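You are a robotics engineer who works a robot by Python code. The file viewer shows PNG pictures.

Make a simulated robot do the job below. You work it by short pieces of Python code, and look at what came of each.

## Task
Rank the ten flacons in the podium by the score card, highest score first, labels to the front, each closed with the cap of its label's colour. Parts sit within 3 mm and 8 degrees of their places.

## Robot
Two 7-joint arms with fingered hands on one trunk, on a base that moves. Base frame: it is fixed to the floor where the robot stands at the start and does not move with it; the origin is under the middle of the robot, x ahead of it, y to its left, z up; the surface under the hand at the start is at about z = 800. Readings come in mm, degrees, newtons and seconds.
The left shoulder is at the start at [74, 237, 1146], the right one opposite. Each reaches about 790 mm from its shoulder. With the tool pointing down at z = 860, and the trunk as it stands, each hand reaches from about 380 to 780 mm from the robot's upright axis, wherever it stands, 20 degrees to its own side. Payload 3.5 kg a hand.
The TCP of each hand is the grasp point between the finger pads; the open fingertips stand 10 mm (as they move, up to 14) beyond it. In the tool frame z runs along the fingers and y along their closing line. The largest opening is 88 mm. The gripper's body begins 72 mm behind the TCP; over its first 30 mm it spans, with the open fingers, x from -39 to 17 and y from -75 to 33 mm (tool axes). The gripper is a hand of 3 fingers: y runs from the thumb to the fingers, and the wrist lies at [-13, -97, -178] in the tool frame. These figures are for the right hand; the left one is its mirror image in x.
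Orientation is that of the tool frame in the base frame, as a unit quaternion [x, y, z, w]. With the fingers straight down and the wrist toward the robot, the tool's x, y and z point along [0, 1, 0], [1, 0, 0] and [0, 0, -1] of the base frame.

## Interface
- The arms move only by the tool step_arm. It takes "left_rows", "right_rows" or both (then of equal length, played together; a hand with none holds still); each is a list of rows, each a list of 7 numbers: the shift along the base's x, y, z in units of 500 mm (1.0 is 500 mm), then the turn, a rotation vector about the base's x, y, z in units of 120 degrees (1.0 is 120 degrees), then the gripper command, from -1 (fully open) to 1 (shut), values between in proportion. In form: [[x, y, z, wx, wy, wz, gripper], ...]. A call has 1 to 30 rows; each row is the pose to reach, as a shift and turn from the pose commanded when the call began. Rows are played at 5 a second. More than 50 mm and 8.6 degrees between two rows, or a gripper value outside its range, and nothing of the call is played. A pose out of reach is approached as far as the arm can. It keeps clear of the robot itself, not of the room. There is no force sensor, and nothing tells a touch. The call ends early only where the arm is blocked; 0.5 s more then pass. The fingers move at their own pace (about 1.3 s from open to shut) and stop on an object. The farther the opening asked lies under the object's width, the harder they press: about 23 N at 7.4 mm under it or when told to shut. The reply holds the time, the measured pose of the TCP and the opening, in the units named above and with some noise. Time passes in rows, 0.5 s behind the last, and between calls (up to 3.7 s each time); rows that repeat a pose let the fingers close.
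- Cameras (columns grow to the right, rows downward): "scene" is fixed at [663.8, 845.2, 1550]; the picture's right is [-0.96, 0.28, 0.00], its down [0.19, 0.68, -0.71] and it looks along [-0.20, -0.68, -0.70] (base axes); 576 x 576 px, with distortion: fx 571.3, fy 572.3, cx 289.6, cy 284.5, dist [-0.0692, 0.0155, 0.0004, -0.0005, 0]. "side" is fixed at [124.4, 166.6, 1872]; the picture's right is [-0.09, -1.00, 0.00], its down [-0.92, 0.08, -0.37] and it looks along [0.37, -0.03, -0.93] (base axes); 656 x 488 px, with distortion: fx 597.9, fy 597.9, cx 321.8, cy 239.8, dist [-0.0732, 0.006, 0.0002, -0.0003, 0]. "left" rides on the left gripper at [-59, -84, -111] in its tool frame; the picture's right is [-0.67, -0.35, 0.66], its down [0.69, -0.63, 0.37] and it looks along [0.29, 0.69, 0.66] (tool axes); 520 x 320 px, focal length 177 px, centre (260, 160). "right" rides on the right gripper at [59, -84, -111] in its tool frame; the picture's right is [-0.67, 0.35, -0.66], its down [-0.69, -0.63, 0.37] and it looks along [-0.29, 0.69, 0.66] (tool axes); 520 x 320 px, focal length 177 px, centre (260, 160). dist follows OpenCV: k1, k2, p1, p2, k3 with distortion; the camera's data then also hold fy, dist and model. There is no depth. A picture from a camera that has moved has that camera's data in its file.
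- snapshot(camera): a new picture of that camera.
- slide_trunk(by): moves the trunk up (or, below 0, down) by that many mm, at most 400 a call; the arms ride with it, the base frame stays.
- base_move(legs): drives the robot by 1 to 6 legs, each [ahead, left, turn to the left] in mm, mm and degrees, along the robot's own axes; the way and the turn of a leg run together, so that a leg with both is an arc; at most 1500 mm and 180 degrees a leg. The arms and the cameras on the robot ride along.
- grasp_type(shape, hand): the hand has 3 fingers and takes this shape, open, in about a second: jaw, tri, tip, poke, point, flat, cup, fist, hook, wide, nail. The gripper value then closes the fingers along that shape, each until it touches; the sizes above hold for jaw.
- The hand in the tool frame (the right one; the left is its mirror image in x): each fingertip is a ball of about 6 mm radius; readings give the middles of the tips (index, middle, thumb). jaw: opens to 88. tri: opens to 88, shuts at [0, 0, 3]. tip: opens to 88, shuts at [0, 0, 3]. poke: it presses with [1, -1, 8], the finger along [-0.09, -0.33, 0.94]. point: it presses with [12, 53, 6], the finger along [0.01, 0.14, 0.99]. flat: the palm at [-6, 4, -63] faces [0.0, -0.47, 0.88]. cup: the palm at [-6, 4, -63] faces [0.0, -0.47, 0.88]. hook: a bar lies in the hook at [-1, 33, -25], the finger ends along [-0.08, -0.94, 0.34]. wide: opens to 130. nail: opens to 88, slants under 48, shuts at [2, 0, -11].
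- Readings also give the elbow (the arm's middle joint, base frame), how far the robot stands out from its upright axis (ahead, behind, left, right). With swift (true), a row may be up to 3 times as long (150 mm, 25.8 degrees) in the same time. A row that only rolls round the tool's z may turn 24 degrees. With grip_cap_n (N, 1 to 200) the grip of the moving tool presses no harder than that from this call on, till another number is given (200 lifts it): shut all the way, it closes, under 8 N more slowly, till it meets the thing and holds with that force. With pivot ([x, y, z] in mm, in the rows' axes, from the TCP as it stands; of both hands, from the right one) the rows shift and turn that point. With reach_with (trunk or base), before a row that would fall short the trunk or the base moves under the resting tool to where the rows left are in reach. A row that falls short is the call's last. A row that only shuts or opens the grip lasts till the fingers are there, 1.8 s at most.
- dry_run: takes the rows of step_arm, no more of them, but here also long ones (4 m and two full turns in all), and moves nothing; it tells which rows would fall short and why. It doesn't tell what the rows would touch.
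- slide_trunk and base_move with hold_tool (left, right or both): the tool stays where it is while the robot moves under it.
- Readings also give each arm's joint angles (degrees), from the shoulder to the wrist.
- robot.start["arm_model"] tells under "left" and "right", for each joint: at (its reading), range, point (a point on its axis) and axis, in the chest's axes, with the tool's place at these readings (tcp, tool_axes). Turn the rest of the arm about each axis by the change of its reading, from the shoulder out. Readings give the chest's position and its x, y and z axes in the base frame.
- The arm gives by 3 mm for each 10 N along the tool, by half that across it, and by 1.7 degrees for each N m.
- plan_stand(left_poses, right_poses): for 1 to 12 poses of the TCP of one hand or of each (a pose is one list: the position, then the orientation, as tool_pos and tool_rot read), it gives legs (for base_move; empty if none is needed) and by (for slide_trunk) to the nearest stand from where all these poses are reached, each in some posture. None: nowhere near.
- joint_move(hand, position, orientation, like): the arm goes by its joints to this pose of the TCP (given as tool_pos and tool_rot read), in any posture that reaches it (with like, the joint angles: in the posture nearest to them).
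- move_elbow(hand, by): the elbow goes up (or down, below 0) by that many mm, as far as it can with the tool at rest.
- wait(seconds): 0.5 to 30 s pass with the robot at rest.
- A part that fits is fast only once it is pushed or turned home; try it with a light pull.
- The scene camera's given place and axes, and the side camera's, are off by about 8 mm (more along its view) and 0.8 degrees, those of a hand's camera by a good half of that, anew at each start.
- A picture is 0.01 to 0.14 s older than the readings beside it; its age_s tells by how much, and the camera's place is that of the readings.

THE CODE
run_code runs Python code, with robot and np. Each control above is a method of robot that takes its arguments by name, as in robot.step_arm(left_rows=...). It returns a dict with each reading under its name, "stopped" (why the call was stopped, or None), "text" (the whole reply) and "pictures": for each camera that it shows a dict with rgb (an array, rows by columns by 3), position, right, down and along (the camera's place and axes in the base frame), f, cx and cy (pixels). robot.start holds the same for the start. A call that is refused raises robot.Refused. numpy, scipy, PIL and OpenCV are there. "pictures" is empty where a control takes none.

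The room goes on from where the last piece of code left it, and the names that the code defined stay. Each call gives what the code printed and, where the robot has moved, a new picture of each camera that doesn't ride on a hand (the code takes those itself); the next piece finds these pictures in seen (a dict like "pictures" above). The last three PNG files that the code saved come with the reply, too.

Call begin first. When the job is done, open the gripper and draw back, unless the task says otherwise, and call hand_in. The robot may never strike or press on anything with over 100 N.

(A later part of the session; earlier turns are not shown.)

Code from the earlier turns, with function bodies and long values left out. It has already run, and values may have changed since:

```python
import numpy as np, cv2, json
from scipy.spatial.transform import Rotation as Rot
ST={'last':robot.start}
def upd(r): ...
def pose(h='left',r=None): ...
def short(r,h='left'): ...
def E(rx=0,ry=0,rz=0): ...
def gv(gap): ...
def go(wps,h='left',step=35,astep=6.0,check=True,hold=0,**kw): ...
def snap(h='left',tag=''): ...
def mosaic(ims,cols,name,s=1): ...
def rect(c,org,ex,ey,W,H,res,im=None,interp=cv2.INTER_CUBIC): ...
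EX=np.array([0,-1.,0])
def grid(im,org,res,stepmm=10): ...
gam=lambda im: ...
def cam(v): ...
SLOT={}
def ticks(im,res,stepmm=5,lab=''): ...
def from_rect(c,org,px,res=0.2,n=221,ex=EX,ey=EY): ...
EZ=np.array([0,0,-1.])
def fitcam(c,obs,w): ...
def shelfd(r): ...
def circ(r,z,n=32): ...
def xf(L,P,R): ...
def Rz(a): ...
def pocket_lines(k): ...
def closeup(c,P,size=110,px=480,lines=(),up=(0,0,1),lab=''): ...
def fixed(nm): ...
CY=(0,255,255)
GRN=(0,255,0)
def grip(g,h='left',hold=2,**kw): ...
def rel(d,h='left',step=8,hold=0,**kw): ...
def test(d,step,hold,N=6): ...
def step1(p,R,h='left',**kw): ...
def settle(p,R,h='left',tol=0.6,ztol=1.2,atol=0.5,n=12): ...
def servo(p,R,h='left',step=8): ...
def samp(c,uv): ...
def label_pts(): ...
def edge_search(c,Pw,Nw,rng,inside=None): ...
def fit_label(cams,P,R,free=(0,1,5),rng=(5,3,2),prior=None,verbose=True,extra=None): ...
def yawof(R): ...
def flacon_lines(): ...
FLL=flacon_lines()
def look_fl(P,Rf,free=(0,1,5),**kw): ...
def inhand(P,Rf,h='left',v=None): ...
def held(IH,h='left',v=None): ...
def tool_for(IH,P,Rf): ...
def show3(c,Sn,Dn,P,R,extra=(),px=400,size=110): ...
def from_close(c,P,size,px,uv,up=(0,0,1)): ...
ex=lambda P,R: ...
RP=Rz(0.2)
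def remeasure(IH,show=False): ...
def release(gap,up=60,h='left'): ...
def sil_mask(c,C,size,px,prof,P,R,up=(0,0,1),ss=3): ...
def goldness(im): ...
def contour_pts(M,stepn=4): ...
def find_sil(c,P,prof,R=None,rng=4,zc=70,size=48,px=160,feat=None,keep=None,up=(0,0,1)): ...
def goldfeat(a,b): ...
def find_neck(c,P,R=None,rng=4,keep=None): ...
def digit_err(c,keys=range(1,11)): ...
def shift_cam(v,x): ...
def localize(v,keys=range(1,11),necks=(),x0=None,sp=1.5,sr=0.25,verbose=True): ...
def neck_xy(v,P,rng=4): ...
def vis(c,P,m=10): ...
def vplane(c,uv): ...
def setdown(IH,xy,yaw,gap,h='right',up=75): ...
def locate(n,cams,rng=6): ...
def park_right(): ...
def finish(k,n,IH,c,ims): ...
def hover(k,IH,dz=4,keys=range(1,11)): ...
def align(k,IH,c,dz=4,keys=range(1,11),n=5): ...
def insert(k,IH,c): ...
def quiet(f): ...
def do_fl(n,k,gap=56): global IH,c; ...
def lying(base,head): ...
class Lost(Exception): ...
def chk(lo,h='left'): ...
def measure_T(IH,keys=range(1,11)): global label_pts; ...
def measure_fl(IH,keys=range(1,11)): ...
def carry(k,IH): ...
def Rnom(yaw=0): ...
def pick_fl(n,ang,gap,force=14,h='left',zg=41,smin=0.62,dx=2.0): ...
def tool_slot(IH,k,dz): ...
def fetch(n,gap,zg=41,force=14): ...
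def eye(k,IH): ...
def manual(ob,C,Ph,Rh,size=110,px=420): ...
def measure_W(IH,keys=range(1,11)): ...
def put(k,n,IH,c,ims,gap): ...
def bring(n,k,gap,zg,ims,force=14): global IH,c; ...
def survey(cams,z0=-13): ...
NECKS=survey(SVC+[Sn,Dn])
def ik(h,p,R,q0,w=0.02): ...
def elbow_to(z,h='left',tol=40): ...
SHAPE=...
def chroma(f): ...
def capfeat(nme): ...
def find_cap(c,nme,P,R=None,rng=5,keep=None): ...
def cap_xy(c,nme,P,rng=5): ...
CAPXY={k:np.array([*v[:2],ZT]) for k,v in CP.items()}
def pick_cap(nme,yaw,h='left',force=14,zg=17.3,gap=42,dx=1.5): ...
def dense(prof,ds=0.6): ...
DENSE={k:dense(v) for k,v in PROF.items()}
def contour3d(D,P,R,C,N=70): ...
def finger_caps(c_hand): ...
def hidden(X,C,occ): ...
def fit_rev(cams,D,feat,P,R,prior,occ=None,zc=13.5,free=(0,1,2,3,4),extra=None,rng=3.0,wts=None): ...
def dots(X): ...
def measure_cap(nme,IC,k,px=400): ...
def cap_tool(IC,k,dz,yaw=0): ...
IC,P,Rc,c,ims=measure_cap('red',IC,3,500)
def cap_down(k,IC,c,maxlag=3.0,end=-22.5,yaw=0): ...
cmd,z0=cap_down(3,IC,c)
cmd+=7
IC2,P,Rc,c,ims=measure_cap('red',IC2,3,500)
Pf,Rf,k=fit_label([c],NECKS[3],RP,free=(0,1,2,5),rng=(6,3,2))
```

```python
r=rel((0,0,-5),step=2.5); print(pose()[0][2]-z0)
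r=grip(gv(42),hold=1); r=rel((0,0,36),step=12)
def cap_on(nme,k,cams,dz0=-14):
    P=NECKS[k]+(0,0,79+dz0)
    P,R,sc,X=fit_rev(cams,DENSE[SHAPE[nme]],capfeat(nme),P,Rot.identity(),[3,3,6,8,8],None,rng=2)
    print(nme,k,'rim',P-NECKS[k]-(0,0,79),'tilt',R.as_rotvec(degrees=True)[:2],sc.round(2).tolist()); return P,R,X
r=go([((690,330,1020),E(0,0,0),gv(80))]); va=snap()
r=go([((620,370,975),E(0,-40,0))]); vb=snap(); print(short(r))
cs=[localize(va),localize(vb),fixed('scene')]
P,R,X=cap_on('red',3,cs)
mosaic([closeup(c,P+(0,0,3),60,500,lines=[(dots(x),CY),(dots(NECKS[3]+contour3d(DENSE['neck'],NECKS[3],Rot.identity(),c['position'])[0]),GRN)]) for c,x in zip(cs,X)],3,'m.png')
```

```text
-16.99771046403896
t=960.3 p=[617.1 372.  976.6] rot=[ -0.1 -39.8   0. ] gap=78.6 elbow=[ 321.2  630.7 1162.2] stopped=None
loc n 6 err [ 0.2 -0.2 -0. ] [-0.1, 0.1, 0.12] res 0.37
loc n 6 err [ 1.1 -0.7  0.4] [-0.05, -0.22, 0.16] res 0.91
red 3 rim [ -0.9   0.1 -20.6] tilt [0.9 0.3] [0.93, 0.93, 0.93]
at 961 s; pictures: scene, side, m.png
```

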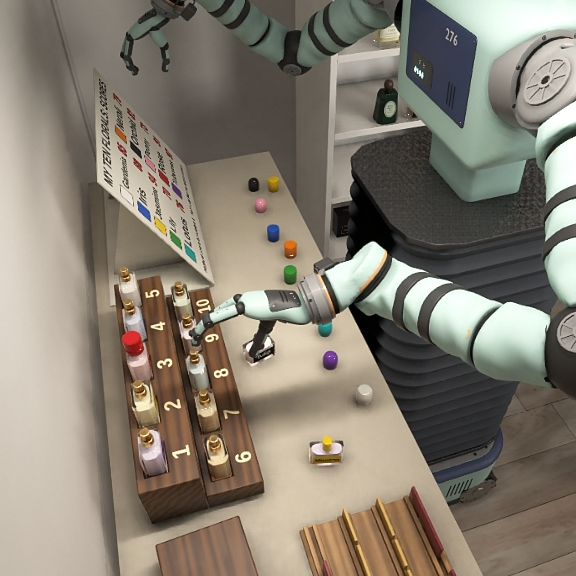

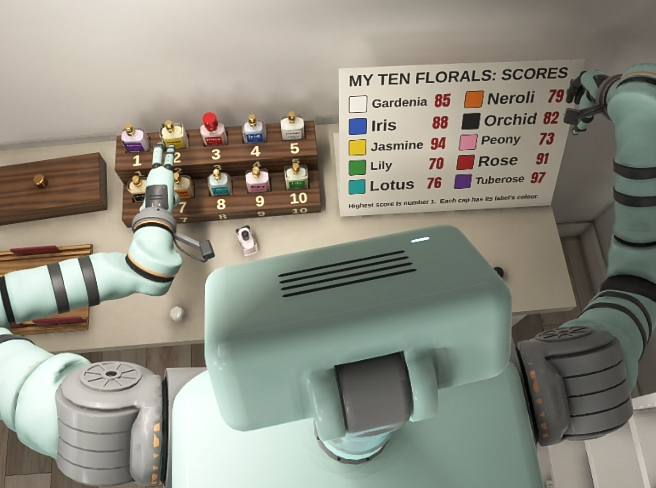

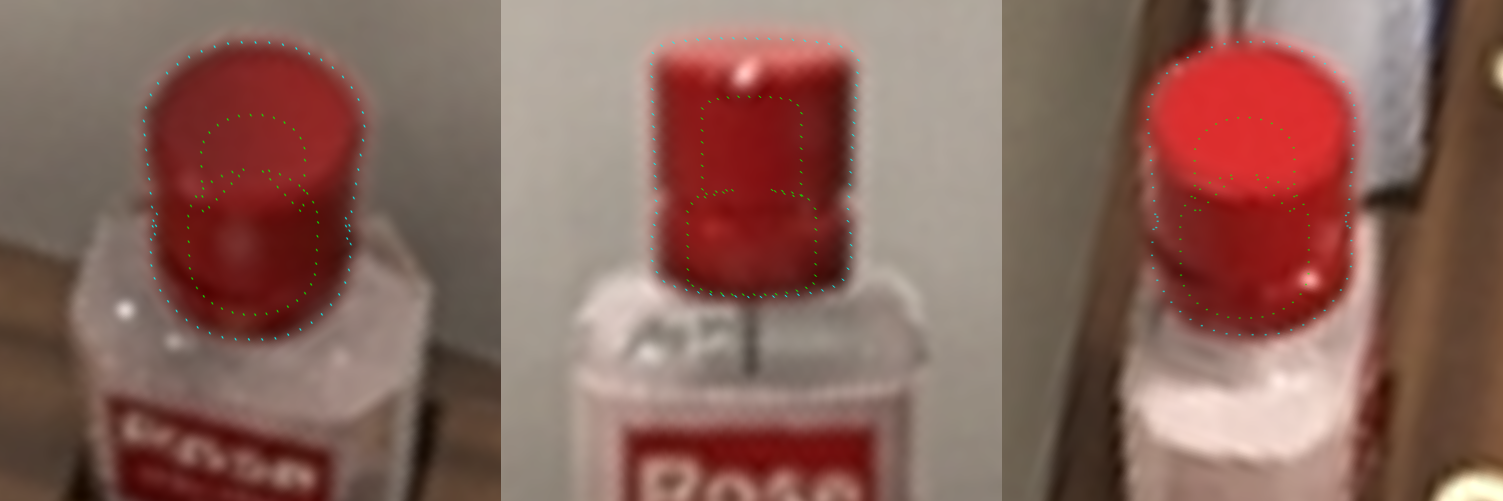

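```python
CAPON={3:P.copy()}
def pull_test(nme,k,yaw=0,force=5,lift=7,zg=17):
    P=CAPON[k]; R=E(0,0,yaw); p=P+(0,0,zg)-R.apply((1.5,-0.5,0))
    go([(p+(0,0,32),R,gv(40),20)]); settle(p+(0,0,26),R,tol=1.0,ztol=2); servo(p,R,step=9); settle(p,R,tol=0.6,ztol=1.0)
    r=grip(1,grip_cap_n=force,hold=1)
    for i in range(4):
        if ST['last']['left_finger_gap']>24: upd(robot.wait(seconds=0.5))
    v0=snap(); z0=pose()[0][2]; c0=localize(v0,verbose=False); S0_=fixed('scene'); print('gap',ST['last']['left_finger_gap'],ST['last']['left_fingertips'])
    rel((0,0,lift),step=lift/2); v1=snap(); dz=pose()[0][2]-z0; c1=localize(v1,verbose=False); S1_=fixed('scene')
    L=[(xf(FLL[:2]+FLL[6:7],NECKS[k],RP),CY)]
    ims=[closeup(c,NECKS[k]+(0,0,55),100,380,lines=L) for c in (c0,c1)]+[closeup(c,NECKS[k]+(0,0,62),100,380) for c in (S0_,S1_)]
    print('lifted hand by',round(dz,1),'gap',ST['last']['left_finger_gap'])
    return ims,dz
go([((680,320,1010),E(),None,20)])
ims,dz=pull_test('red',3); mosaic(ims,4,'m.png')
```

```text
gap 20.0 [[-5.0, 15.1, 3.1], [9.9, 14.3, 3.0], [0.1, -17.1, 1.5]]
lifted hand by 5.8 gap 20.1
at 971 s; pictures: scene, side, m.png
```

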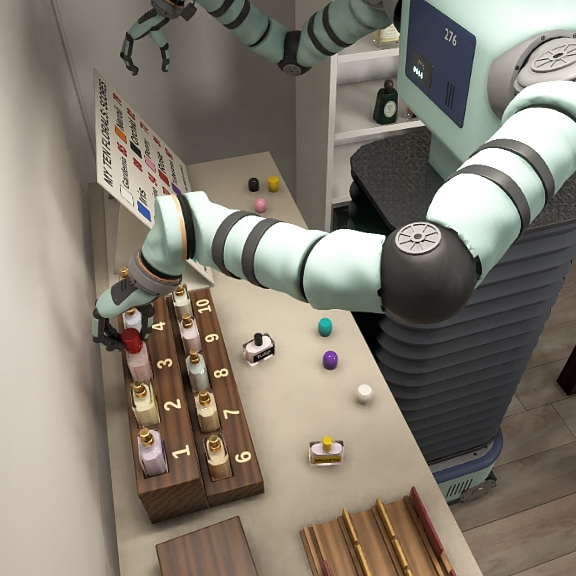

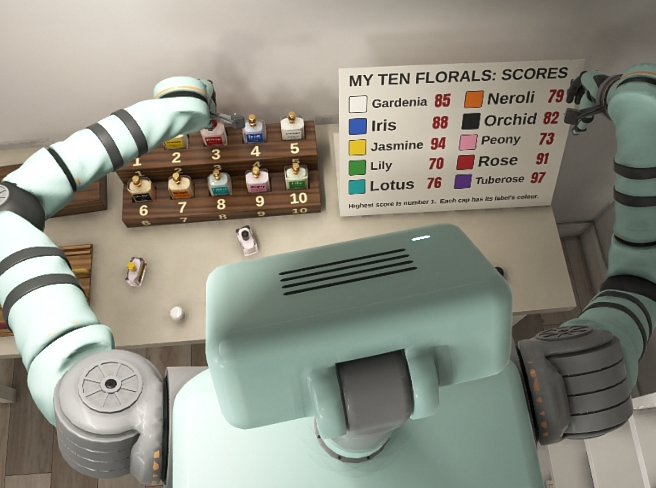

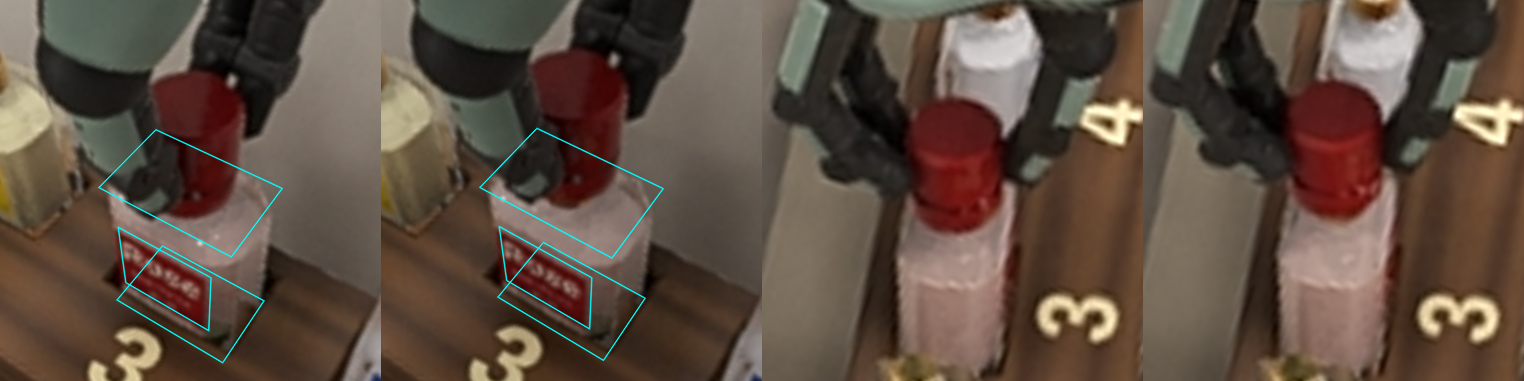

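```python
zc=pose()[0][2]-dz
r=rel((0,0,-dz),step=3); print(pose()[0][2]-zc)
r=grip(1,grip_cap_n=20,hold=1); cmd=0
for i in range(5):
    r=rel((0,0,-2)); cmd-=2; z=pose()[0][2]-zc; print(cmd,round(z,1),'lag',round(z-cmd,1),r['left_finger_gap'])
    if z-cmd>5.5: break
upd(robot.wait(seconds=0.5))
r=rel((0,0,z-cmd),step=3); r=grip(1,grip_cap_n=6,hold=1)
def lift_look(k,lift=7):
    v0=snap(); z0=pose()[0][2]; c0=localize(v0,verbose=False); S0_=fixed('scene')
    rel((0,0,lift),step=lift/2); v1=snap(); dz=pose()[0][2]-z0; c1=localize(v1,verbose=False); S1_=fixed('scene')
    L=[(xf(FLL[6:7],NECKS[k],RP),CY)]
    print('lifted hand by',round(dz,1),'gap',ST['last']['left_finger_gap'])
    return [closeup(c,NECKS[k]+(0,0,55),100,380,lines=L) for c in (c0,c1)]+[closeup(c,NECKS[k]+(0,0,62),100,380) for c in (S0_,S1_)],dz
ims,dz=lift_look(3); mosaic(ims,4,'m.png')
```

```text
0.20000000000004547
-2 0.3 lag 2.3 16.1
-4 -1.9 lag 2.1 16.7
-6 -0.7 lag 5.3 16.6
-8 -1.2 lag 6.8 17.0
lifted hand by 5.6 gap 17.5
at 979 s; pictures: scene, side, m.png
```

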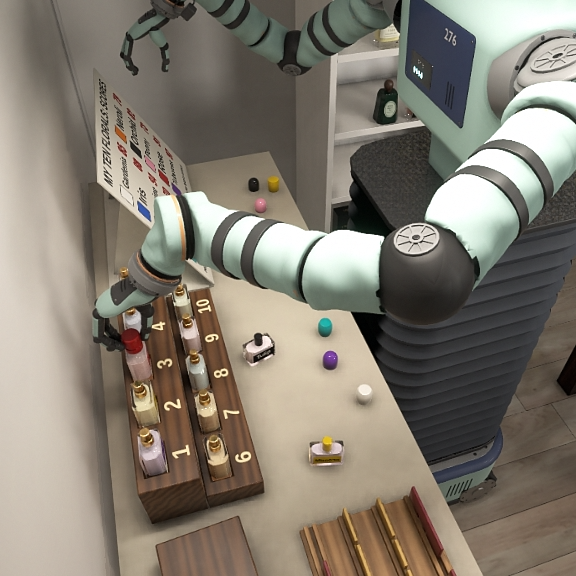

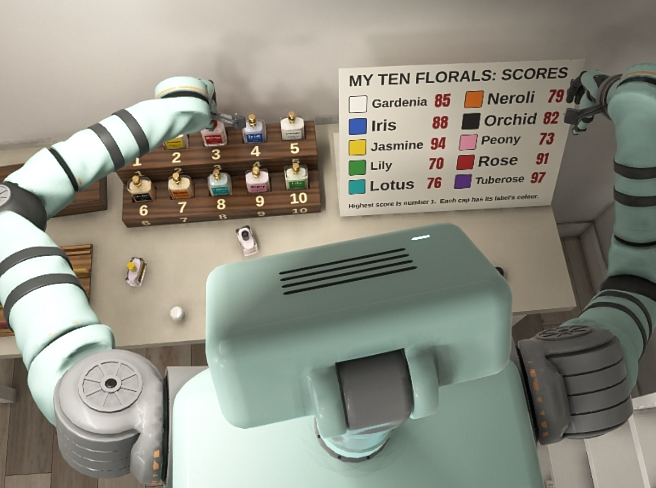

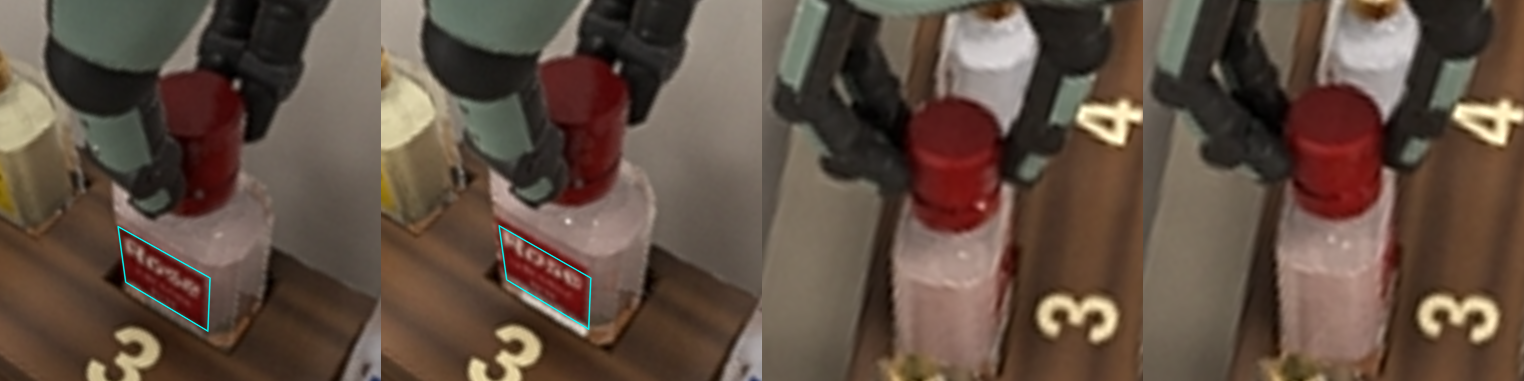

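```python
r=rel((0,0,-dz-0.3),step=3); r=grip(gv(40),hold=1); r=rel((0,0,30),step=10)
r=go([((700,325,1015),E(),gv(70))]); va=snap(); cs=[localize(va),fixed('scene'),fixed('side')]
P,R,X=cap_on('red',3,cs[:2],-21); CAPON[3]=P.copy()
ims,dz=pull_test('red',3); mosaic(ims,4,'m.png')
r=rel((0,0,-dz-0.3),step=3); r=grip(gv(40),hold=1); r=rel((0,0,36),step=12)
```

```text
loc n 7 err [ 0.3 -0.3 -0.7] [-0.11, 0.01, -0.06] res 0.37
red 3 rim [ -1.3   0.6 -20.7] tilt [0.5 0.5] [0.97, 0.95]
gap 16.7 [[-5.1, 13.9, 3.1], [10.1, 12.9, 3.4], [0.7, -19.0, 2.6]]
lifted hand by 6.1 gap 17.2
at 997 s; pictures: scene, side, m.png
```

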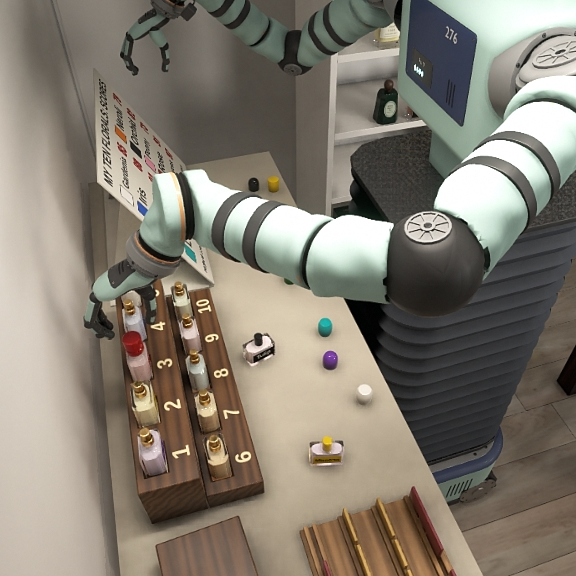

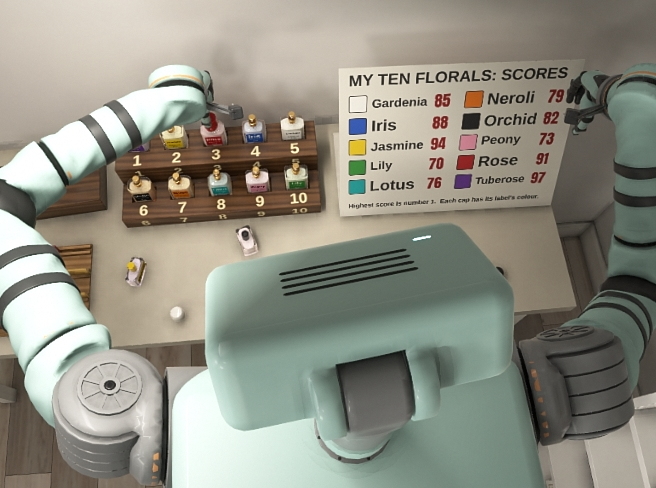

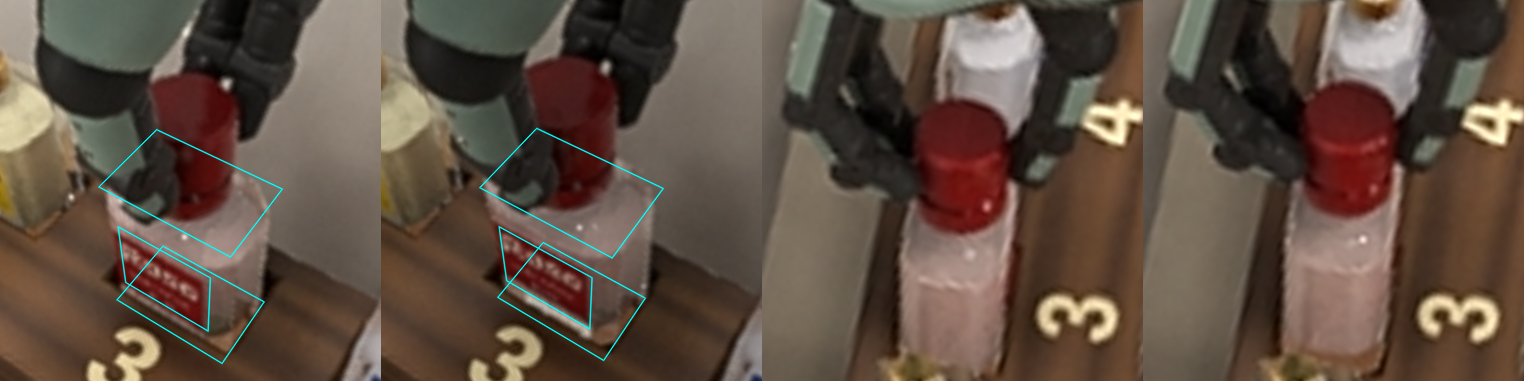

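```python
DONE={3:'red'}
ZG={'cyl':17.0,'band':17.0,'barrel':16.2,'dome':14.6}
def yaw_for(k): return 0 if k<=5 else -90
def measure_cap(nme,IC,k,px=320):
    v=snap(); c=localize(v,verbose=False); Sn=fixed('scene' if k<=5 else 'side')
    Ph=c['tp']+c['tR'].apply(IC[0]); Rh=c['tR']*IC[1]; occ=finger_caps(c)
    ex=lambda P,R:list(np.degrees(R.apply([0,0,1])[:2])/3.0)
    P,R,sc,X=fit_rev([c,Sn],DENSE[SHAPE[nme]],capfeat(nme),Ph,Rh,[2,2,1.2,4,4],occ,extra=ex)
    IC2=(c['tR'].inv().apply(P-c['tp']),c['tR'].inv()*R)
    N=NECKS[k]; print(' cap-neck',P-N-(0,0,79),'tilt',R.as_rotvec(degrees=True)[:2],'score',sc.round(2).tolist(),'in hand',IC2[0],'err',c['err'][:3],'gap',ST['last']['left_finger_gap'])
    ims=[]
    for cc,x in zip((c,Sn),X):
        Xn=N+contour3d(DENSE['neck'],N,Rot.identity(),cc['position'])[0]
        ims.append(closeup(cc,P+(0,0,3),70,px,lines=[(dots(x),CY),(dots(Xn),GRN)],up=(1,0,0) if cc['rgb'].shape[0]==488 else (0,0,1)))
    return IC2,P,R,c,ims
def tidy_elbow():
    e=ST['last']['left_elbow'][2]
    if e>1215 or e<1060: elbow_to(1140)
def cap_fetch(nme,k,pyaw,ims):
    global IC,c
    P=CAPXY[nme]; p0,R0=pose(); R=E(0,0,pyaw)
    if p0[0]>600: go([((p0[0],p0[1],max(p0[2],1000 if p0[0]>700 else 960)),R0,gv(42),20),((570,p0[1],990),R0,None,30)])
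    go([((max(P[0],500),P[1],950),R,gv(42))]); tidy_elbow()
    go([(P+(0,0,80),R)],step=25); tidy_elbow()
    IC,im=pick_cap(nme,pyaw,zg=ZG[SHAPE[nme]],force=12); ims+=im
    if IC is None: return False
    rel((0,0,12),step=6); rel((0,0,70),step=20); chk(12)
    y=yaw_for(k); p,R=cap_tool(IC,k,5,y); p0=pose()[0]
    go([((540,(p0[1]+p[1])/2,960),E(0,0,(pyaw+y)/2),None,28)]); chk(12); tidy_elbow()
    if k<=5: go([((600,p[1],995),R,None,28),((690,p[1],1003),R,None,25),(p+(0,0,15),R,None,15)])
    else: go([((590,p[1],960),R,None,28),(p+(0,0,22),R,None,18)])
    chk(12); settle(p,R,tol=0.8)
    for i in range(3):
        IC,P,Rc,c,im=measure_cap(nme,IC,k); off=(P-NECKS[k])[:2]
        if np.abs(off).max()<1.0: break
        p,R=cap_tool(IC,k,4,y); settle(p-c['err'][:3],R,tol=0.55)
    ims+=im; return np.abs(off).max()<1.6
def cap_set(nme,k,ims):
    y=yaw_for(k); cmd,z0=cap_down(k,IC,c,maxlag=2.2,end=-20,yaw=y)
    lag=pose()[0][2]-z0-cmd
    if lag>1.5: rel((0,0,lag-0.5))
    grip(gv(40),hold=1); p,R=pose(); servo(p+(0,0,38),R,step=13)
    va=snap(); cs=[localize(va,verbose=False),fixed('scene' if k<=5 else 'side')]
    P=NECKS[k]+(0,0,79-19.5)
    P,R,sc,X=fit_rev(cs,DENSE[SHAPE[nme]],capfeat(nme),P,Rot.identity(),[2,2,6,5,5],finger_caps(cs[0]),rng=1)
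    print(' seat',P-NECKS[k]-(0,0,79),'tilt',R.as_rotvec(degrees=True)[:2],sc.round(2).tolist())
    ims+=[closeup(cc,P+(0,0,3),70,320,lines=[(dots(x),CY)],up=(1,0,0) if cc['rgb'].shape[0]==488 else (0,0,1)) for cc,x in zip(cs,X)]
    CAPON[k]=P.copy(); ERR[k]=cs[0]['err'][:3]
    return (P-NECKS[k])[2]-79<-18.3
ERR={}
def cap_press(nme,k,ims,maxlag=5.5):
    y=yaw_for(k); P=CAPON[k].copy(); P[2]=NECKS[k][2]+79-20.7; R=E(0,0,y); p=P+(0,0,ZG[SHAPE[nme]])-R.apply((1.7,-0.8,0))-0.6*ERR.get(k,0)
    settle(p+(0,0,22),R,tol=1.0,ztol=3) if np.linalg.norm(pose()[0]-p-(0,0,22))<29 else go([(p+(0,0,22),R,gv(40),15)])
    servo(p+(0,0,1),R,step=11); settle(p,R,tol=0.6,ztol=1.0)
    grip(1,grip_cap_n=8,hold=1); r=grip(1,grip_cap_n=20,hold=1); chk(12); print(' regrip',r['left_finger_gap'],r['left_fingertips'])
    zc=pose()[0][2]; cmd=0; log=[]
    for i in range(6):
        r=rel((0,0,-2)); cmd-=2; z=pose()[0][2]-zc; log.append((cmd,round(float(z),1)))
        if z-cmd>maxlag or z<-4.5: break
    upd(robot.wait(seconds=0.5)); print(' press',log)
    rel((0,0,z-cmd),step=3); grip(1,grip_cap_n=6,hold=1)
    v0=snap(); z0=pose()[0][2]; c0=localize(v0,verbose=False)
    rel((0,0,7),step=3.5); v1=snap(); dz=pose()[0][2]-z0; c1=localize(v1,verbose=False); g=ST['last']['left_finger_gap']
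    L=[(xf(FLL[6:7],NECKS[k],RP),CY)]
    ims+=[closeup(cc,NECKS[k]+(0,0,55),100,320,lines=L) for cc in (c0,c1)]
    # how far the label moved on its own plane
    a,b=[rect(cc,NECKS[k]+(-13.3,0,33),EX,EZ,44,50,0.25)[0].astype(np.float32).mean(2) for cc in (c0,c1)]
    m=cv2.matchTemplate(b,a[64:150,48:128],cv2.TM_CCOEFF_NORMED); j,i=np.unravel_index(m.argmax(),m.shape)
    print(' pull: hand rose %.1f, label rose %.1f (sideways %.1f, match %.2f), gap %.1f'%(dz,(64-j)*0.25,(i-48)*0.25,m.max(),g))
    rel((0,0,-dz-0.3),step=3); grip(gv(40),hold=1); p,R=pose(); servo(p+(0,0,40),R,step=13)
    return (64-j)*0.25>0.5*dz
def do_cap(nme,k,pyaw):
    ims=[]
    try:
        if cap_fetch(nme,k,pyaw,ims) and cap_set(nme,k,ims):
            if cap_press(nme,k,ims): DONE[k]=nme
    finally:
        print('DONE',DONE)
        if ims: mosaic([cv2.resize(i,(300,300)) for i in ims],4 if len(ims)>5 else 5,'m.png')
CAPXY['blue'][:2]=(453.8,-18.5); CAPXY['green'][:2]=(455.2,107.8); CAPXY['orange'][:2]=(435.1,39.3)
do_cap('blue',4,-35)
```

```text
cap at 55 [-2.4  0.9  0. ] 0.62
cap at 37 [-1.   2.1  0. ] 0.63
t=1010.9 p=[451.5 -18.  817.4] rot=[  0.4   0.1 -35. ] gap=14.2 elbow=[ 439.3  315.9 1081.7] stopped=None [[-5.5, 12.9, 4.2], [9.3, 13.2, 2.6], [-0.2, -18.0, 3.4]]
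gripped [-1.3  1.2  0. ] 0.37
 cap-neck [-0.6  1.1  8. ] tilt [1.6 1.3] score [0.67, 0.96] in hand [ 2.  -2.7 15.1] err [ 1.2  1.2 -0. ] gap 13.7
 cap-neck [-0.1 -0.5  4.1] tilt [1.7 0.7] score [0.63, 0.9] in hand [ 3.4 -2.6 15.3] err [ 0.5 -0.7  0.7] gap 13.4
   (-3, [0.7, -1.6, -3.7], np.float64(-0.7), 12.8)
   (-8, [1.4, 0.0, -8.9], np.float64(-0.9), 12.8)
   (-12, [0.7, 2.1, -11.8], np.float64(0.2), 12.8)
   (-15.5, [-0.9, 0.7, -12.1], np.float64(3.4), 12.8)
 seat [ -0.1  -0.3 -20.6] tilt [-1.3 -0.7] [0.88, 1.0]
 regrip 18.3 [[-5.0, 14.3, 2.9], [9.1, 14.1, 2.6], [-0.8, -14.4, 3.2]]
 press [(-2, -0.4), (-4, -0.7), (-6, -0.6), (-8, -0.7)]
 pull: hand rose 8.2, label rose 7.8 (sideways 1.2, match 0.95), gap 17.3
DONE {3: 'red', 4: 'blue'}
at 1057 s; pictures: scene, side, m.png
```

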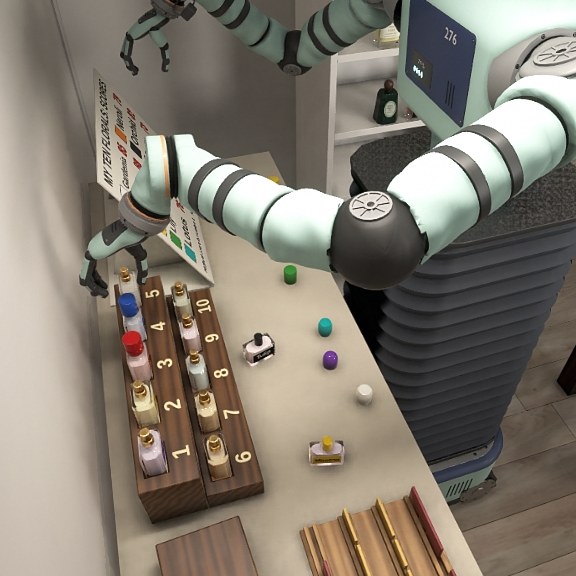

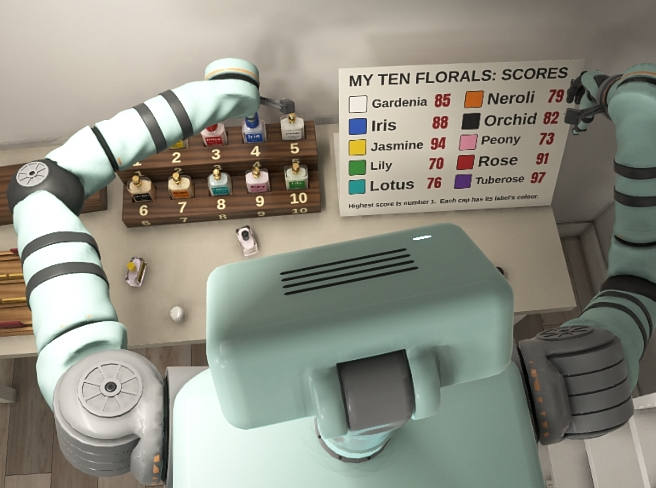

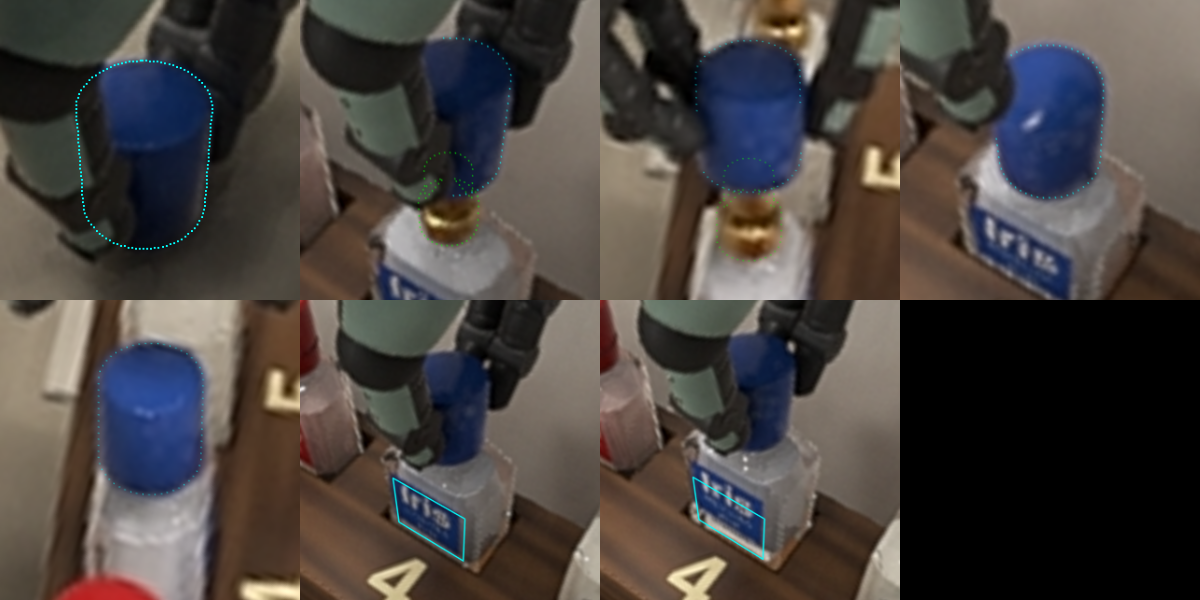

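```python
def chk(lo,h='left'):
    g=ST['last'][h+'_finger_gap']
    if g<(8 if lo==12 else lo): raise Lost('gap %s'%g)
do_cap('purple',1,-45)
```

```text
cap at 55 [1.4 1.  0. ] 0.71
cap at 37 [1.2 2.6 0. ] 0.71
t=1075.3 p=[449.  314.7 815.3] rot=[  0.   -0.2 -45. ] gap=15.2 elbow=[ 231.8  620.6 1074.1] stopped=None [[-4.8, 12.3, 2.6], [10.6, 14.1, 3.5], [-0.2, -14.5, 2.5]]
gripped [ 3.2 -2.   0. ] 0.39
 cap-neck [-2.3 -0.3  4. ] tilt [1.2 0.1] score [0.68, 0.86] in hand [ 2.1  1.4 17.2] err [-0.3  0.2  0.8] gap 14.0
 cap-neck [-0.1 -0.   6.1] tilt [0.6 1.3] score [0.7, 0.86] in hand [ 1.9 -1.1 16.1] err [ 2.1 -0.1  1.5] gap 14.0
   (-3, [-0.3, -0.7, -4.4], np.float64(-1.4), 13.1)
   (-8, [0.4, -0.7, -9.9], np.float64(-1.9), 12.7)
   (-12, [-0.3, -1.3, -13.6], np.float64(-1.6), 12.7)
   (-15.5, [-1.3, -0.4, -13.6], np.float64(1.9), 12.7)
   (-19, [0.8, -1.0, -14.7], np.float64(4.3), 12.7)
 seat [ -0.2   0.4 -21. ] tilt [ 0. -0.] [0.88, 0.84]
 regrip 15.4 [[-6.1, 12.7, 3.0], [9.5, 14.4, 3.4], [-0.4, -13.5, 1.8]]
 press [(-2, 0.3), (-4, 0.0), (-6, -1.1), (-8, -1.5)]
 pull: hand rose 3.8, label rose 4.5 (sideways 0.2, match 0.92), gap 15.4
DONE {3: 'red', 4: 'blue', 1: 'purple'}
at 1118 s; pictures: scene, side, m.png
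```

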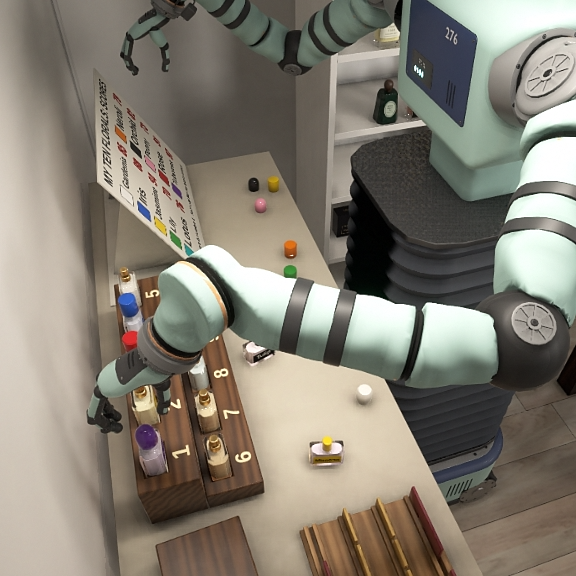

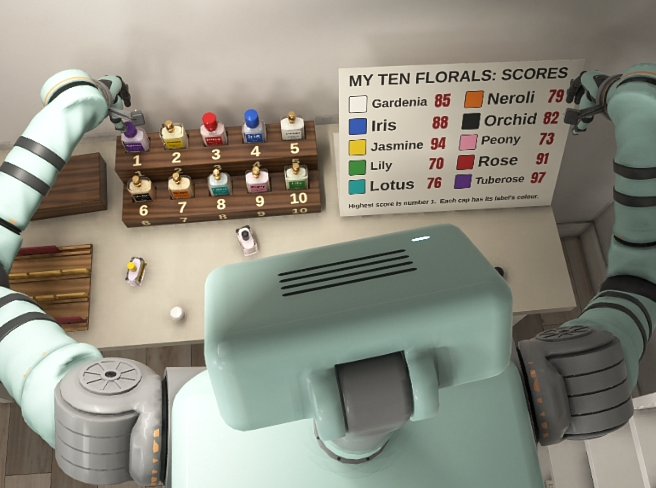

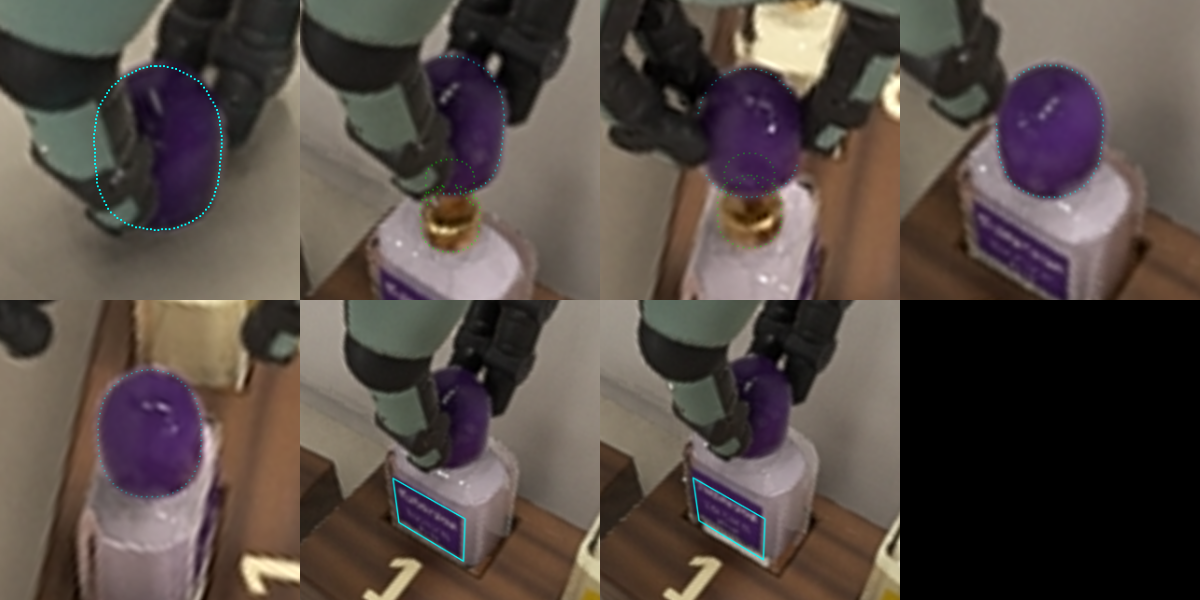

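```python
_pick_cap=pick_cap
def pick_cap(nme,yaw,h='left',force=14,zg=17.3,gap=42,dx=1.5):
    IC,ims=_pick_cap(nme,yaw,h,force,zg,gap,dx)
    if IC is not None:
        ft=np.array(ST['last'][h+'_fingertips']); s=1 if h=='left' else -1
        IC=(np.array([s*2.2,(ft[:2,1].mean()+ft[2,1])/2-0.3,IC[0][2]]),IC[1])
    return IC,ims
CAPXY['white'][:2]=(422.4,396)
ims=[]
try: ok=cap_fetch('white',5,-60,ims); print(ok)
finally: mosaic([cv2.resize(i,(420,420)) for i in ims],3,'m.png')
```

```text
cap at 55 [-0.9 -2.4  0. ] 0.63
cap at 37 [-0.8 -1.2  0. ] 0.51
t=1133.4 p=[420.4 393.5 816.1] rot=[  0.3   0.2 -60.1] gap=14.6 elbow=[ 194.5  654.  1131.9] stopped=None [[-4.0, 12.1, 2.6], [8.9, 14.6, 3.8], [-1.0, -15.0, 3.0]]
gripped [ 0.8 -0.6  0. ] 0.67
 cap-neck [3.1 4.3 7.5] tilt [-2.1  0.8] score [0.9300000071525574, 1.2100000381469727] in hand [ 6.2  1.  15.6] err [0.7 0.  1.3] gap 14.7
 cap-neck [-1.9  0.8  3.7] tilt [1.5 0.2] score [0.9700000286102295, 1.5499999523162842] in hand [ 5.6  0.5 12.8] err [-0.4  0.8 -0.3] gap 14.8
 cap-neck [ 0.2 -0.5  4.5] tilt [-2.4  0.6] score [1.0399999618530273, 1.440000057220459] in hand [ 5.2 -0.7 12.8] err [ 1.3  0.9 -0. ] gap 14.8
True
at 1151 s; pictures: scene, side, m.png
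```

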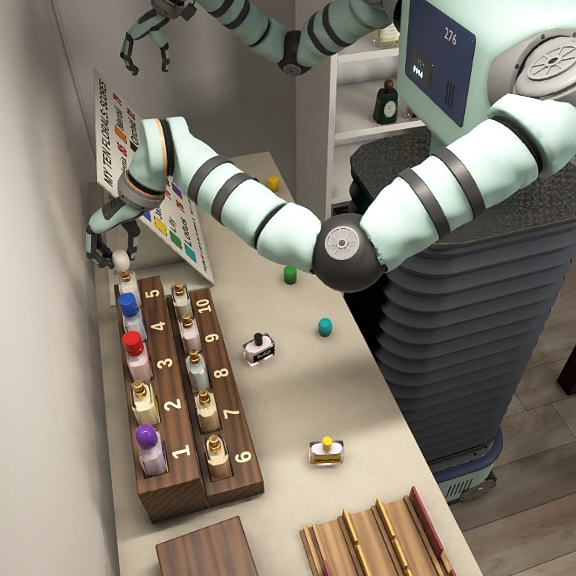

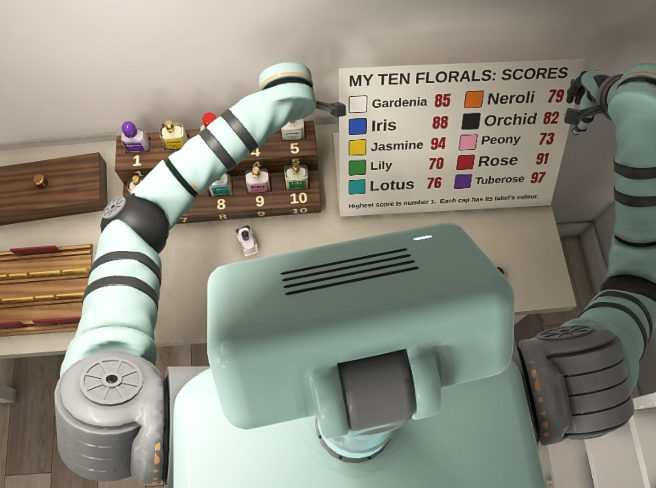

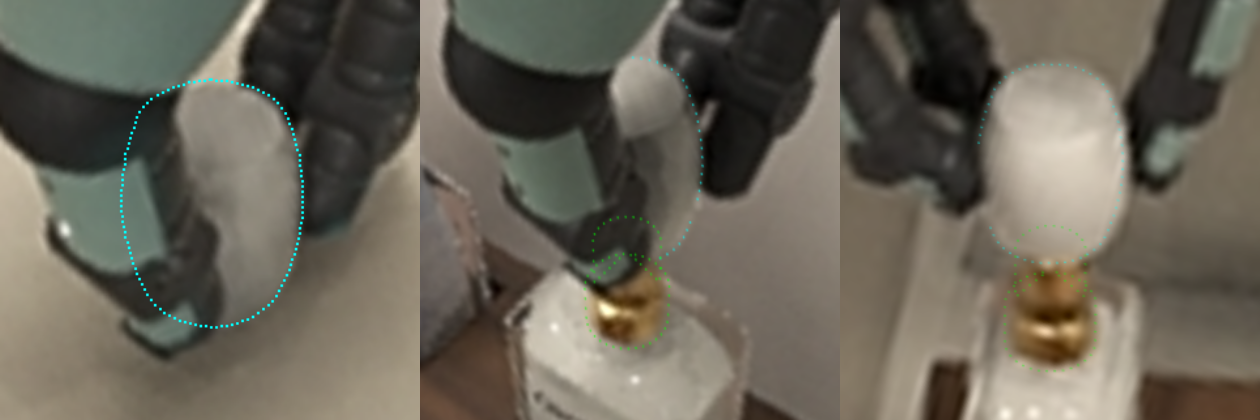

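```python
ims=[]
try:
    if cap_set('white',5,ims) and cap_press('white',5,ims): DONE[5]='white'
finally: print(DONE); mosaic([cv2.resize(i,(320,320)) for i in ims],4,'m.png')
```

```text
(-3, [-1.1, 0.6, -2.8], np.float64(0.2), 14.8)
   (-8, [1.7, 2.0, -7.6], np.float64(0.4), 14.8)
   (-12, [-1.0, -1.8, -11.2], np.float64(0.8), 14.8)
   (-15.5, [-0.2, -1.2, -12.6], np.float64(2.9), 14.8)
 seat [ -1.2  -2.1 -20. ] tilt [-6.2  2.1] [0.8299999833106995, 1.1299999952316284]
 regrip 17.1 [[-5.3, 10.3, 3.0], [10.1, 15.7, 3.0], [-0.1, -15.2, 2.0]]
 press [(-2, -2.2), (-4, -2.5), (-6, -2.0), (-8, -3.0), (-10, -3.5)]
 pull: hand rose 5.1, label rose 3.8 (sideways -0.2, match 0.94), gap 16.0
{3: 'red', 4: 'blue', 1: 'purple', 5: 'white'}
at 1184 s; pictures: scene, side, m.png
```

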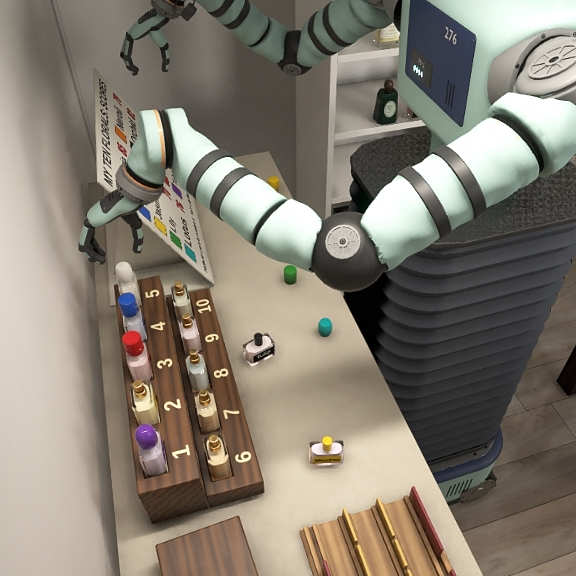

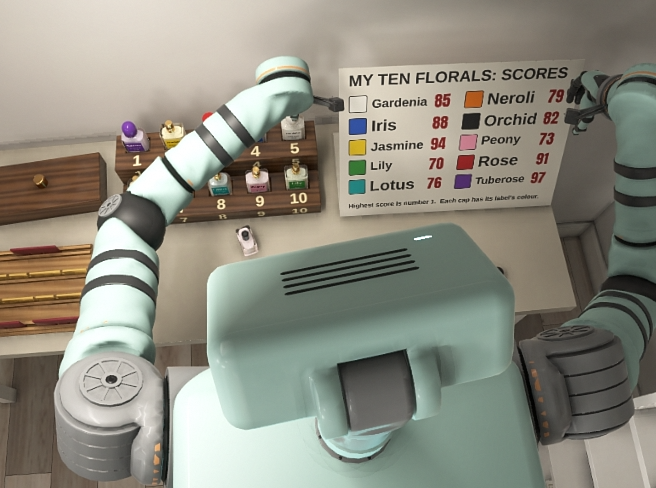

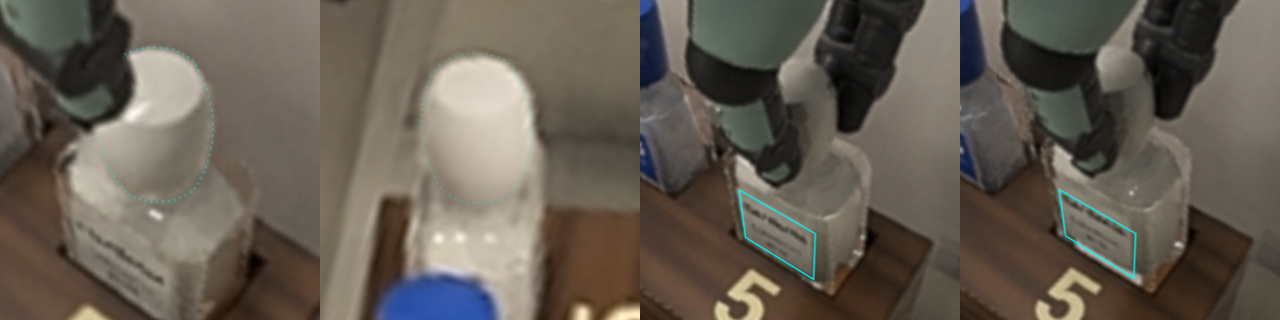

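```python
CAPXY['teal'][:2]=(435.4,249.0)
do_cap('teal',8,-70)
```

```text
cap at 55 [-1.8  0.4  0. ] 0.7
cap at 37 [-0.   0.2  0. ] 0.63
t=1197.6 p=[432.9 248.4 816.3] rot=[ -0.4  -0.1 -70.1] gap=17.0 elbow=[ 253.4  581.5 1035.9] stopped=None [[-5.1, 12.4, 3.2], [9.1, 15.7, 3.3], [0.6, -16.2, 2.6]]
gripped [3.3 0.8 0. ] 0.38
 cap-neck [ 2.  -2.4  8.3] tilt [1.5 0.7] score [0.86, 0.85] in hand [ 2.6 -0.8 13.2] err [ 1.3 -0.8 -0. ] gap 16.8
 cap-neck [-0.7  0.2  5.5] tilt [-0.4 -1.1] score [0.83, 0.89] in hand [ 1.7 -1.2 11.8] err [ 1.9 -1.1 -0.4] gap 16.2
   (-3, [1.3, -1.0, -2.1], np.float64(0.9), 16.2)
   (-8, [-0.4, -0.1, -7.8], np.float64(0.2), 16.2)
   (-12, [-0.7, 0.3, -12.3], np.float64(-0.3), 16.2)
   (-15.5, [-0.7, 1.3, -16.9], np.float64(-1.4), 16.5)
   (-19, [0.1, 0.7, -18.4], np.float64(0.6), 16.5)
   (-20, [-0.5, 1.4, -18.3], np.float64(1.7), 16.5)
 seat [  0.1   0.1 -18.6] tilt [-0.9 -0.6] [0.96, 1.05]
 regrip 15.0 [[-5.7, 12.2, 3.0], [10.1, 14.8, 2.7], [0.4, -14.6, 1.9]]
 press [(-2, -0.7), (-4, -0.8), (-6, -1.2), (-8, -2.6), (-10, -3.1)]
 pull: hand rose 6.4, label rose 4.0 (sideways -0.5, match 0.92), gap 15.3
DONE {3: 'red', 4: 'blue', 1: 'purple', 5: 'white', 8: 'teal'}
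at 1237 s; pictures: scene, side, m.png
```

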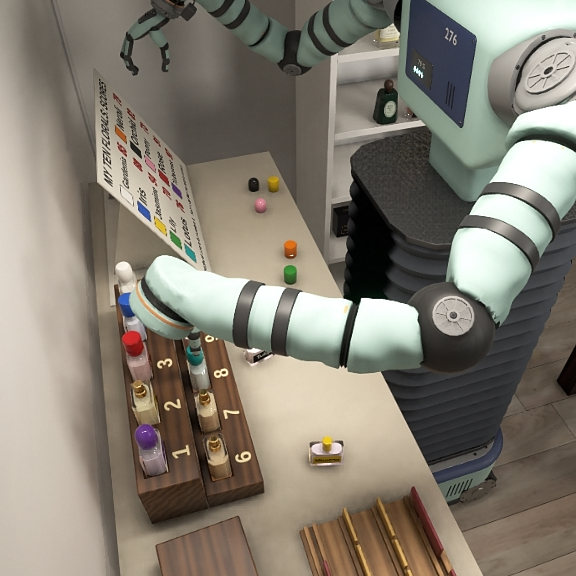

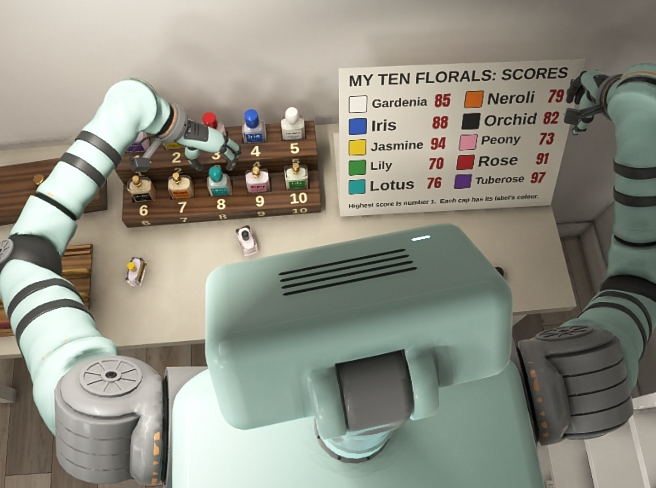

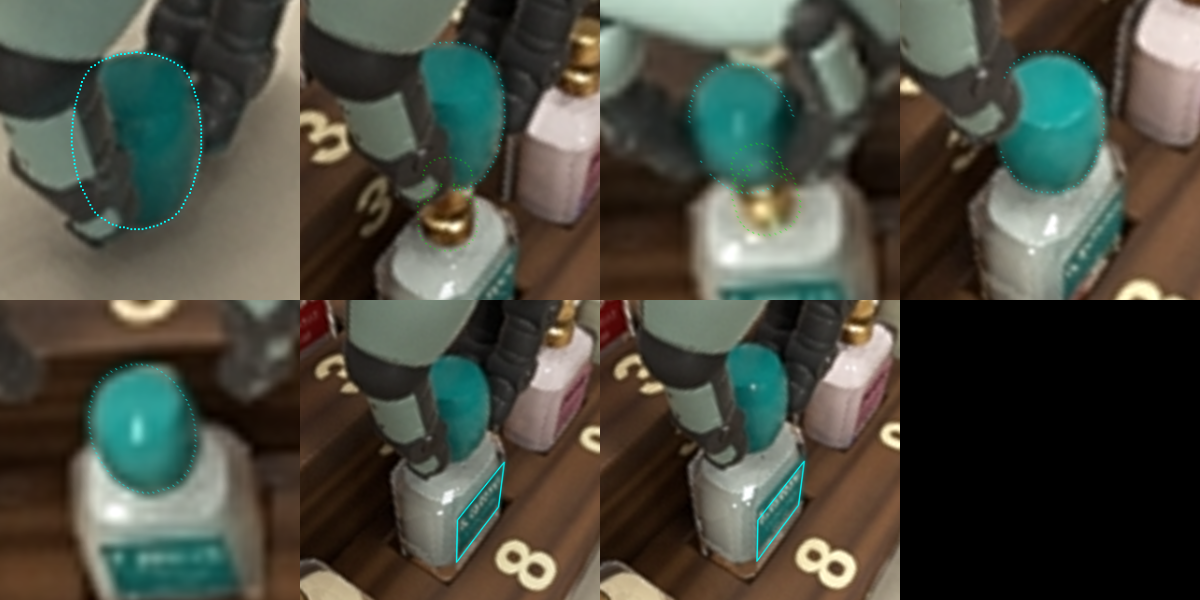

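```python
do_cap('orange',7,-50)
```

```text
cap at 55 [-3.2 -0.7  0. ] 0.72
cap at 37 [-2.  -0.2  0. ] 0.64
t=1255.0 p=[432.4  37.8 817.5] rot=[  0.1  -0.3 -50. ] gap=17.3 elbow=[ 450.3  383.6 1093.5] stopped=None [[-5.2, 14.7, 3.0], [9.1, 16.3, 2.5], [-0.7, -14.7, 2.8]]
gripped [ 1.5 -1.6  0. ] 0.37
 cap-neck [1.1 0.  8. ] tilt [0.4 1.5] score [0.73, 0.68] in hand [ 2.3  0.3 15.3] err [ 1.1 -0.1  1. ] gap 17.1
 cap-neck [-1.   0.4  5.4] tilt [-1.   0.4] score [0.78, 0.78] in hand [ 0.7 -0.8 14.2] err [ 2.1 -1.3  0.3] gap 17.1
   (-3, [-0.2, -0.0, 1.3], np.float64(4.3), 17.2)
 seat [ -0.3   1.  -19.6] tilt [ 6.5 -3.4] [0.7, 0.83]
 regrip 18.8 [[-6.4, 12.5, 3.2], [9.7, 15.1, 2.7], [0.5, -15.3, 2.4]]
 press [(-2, 0.6), (-4, 0.8), (-6, -1.4), (-8, -1.9)]
 pull: hand rose 3.7, label rose 6.2 (sideways -0.2, match 0.85), gap 19.5
DONE {3: 'red', 4: 'blue', 1: 'purple', 5: 'white', 8: 'teal', 7: 'orange'}
at 1298 s; pictures: scene, side, m.png
```

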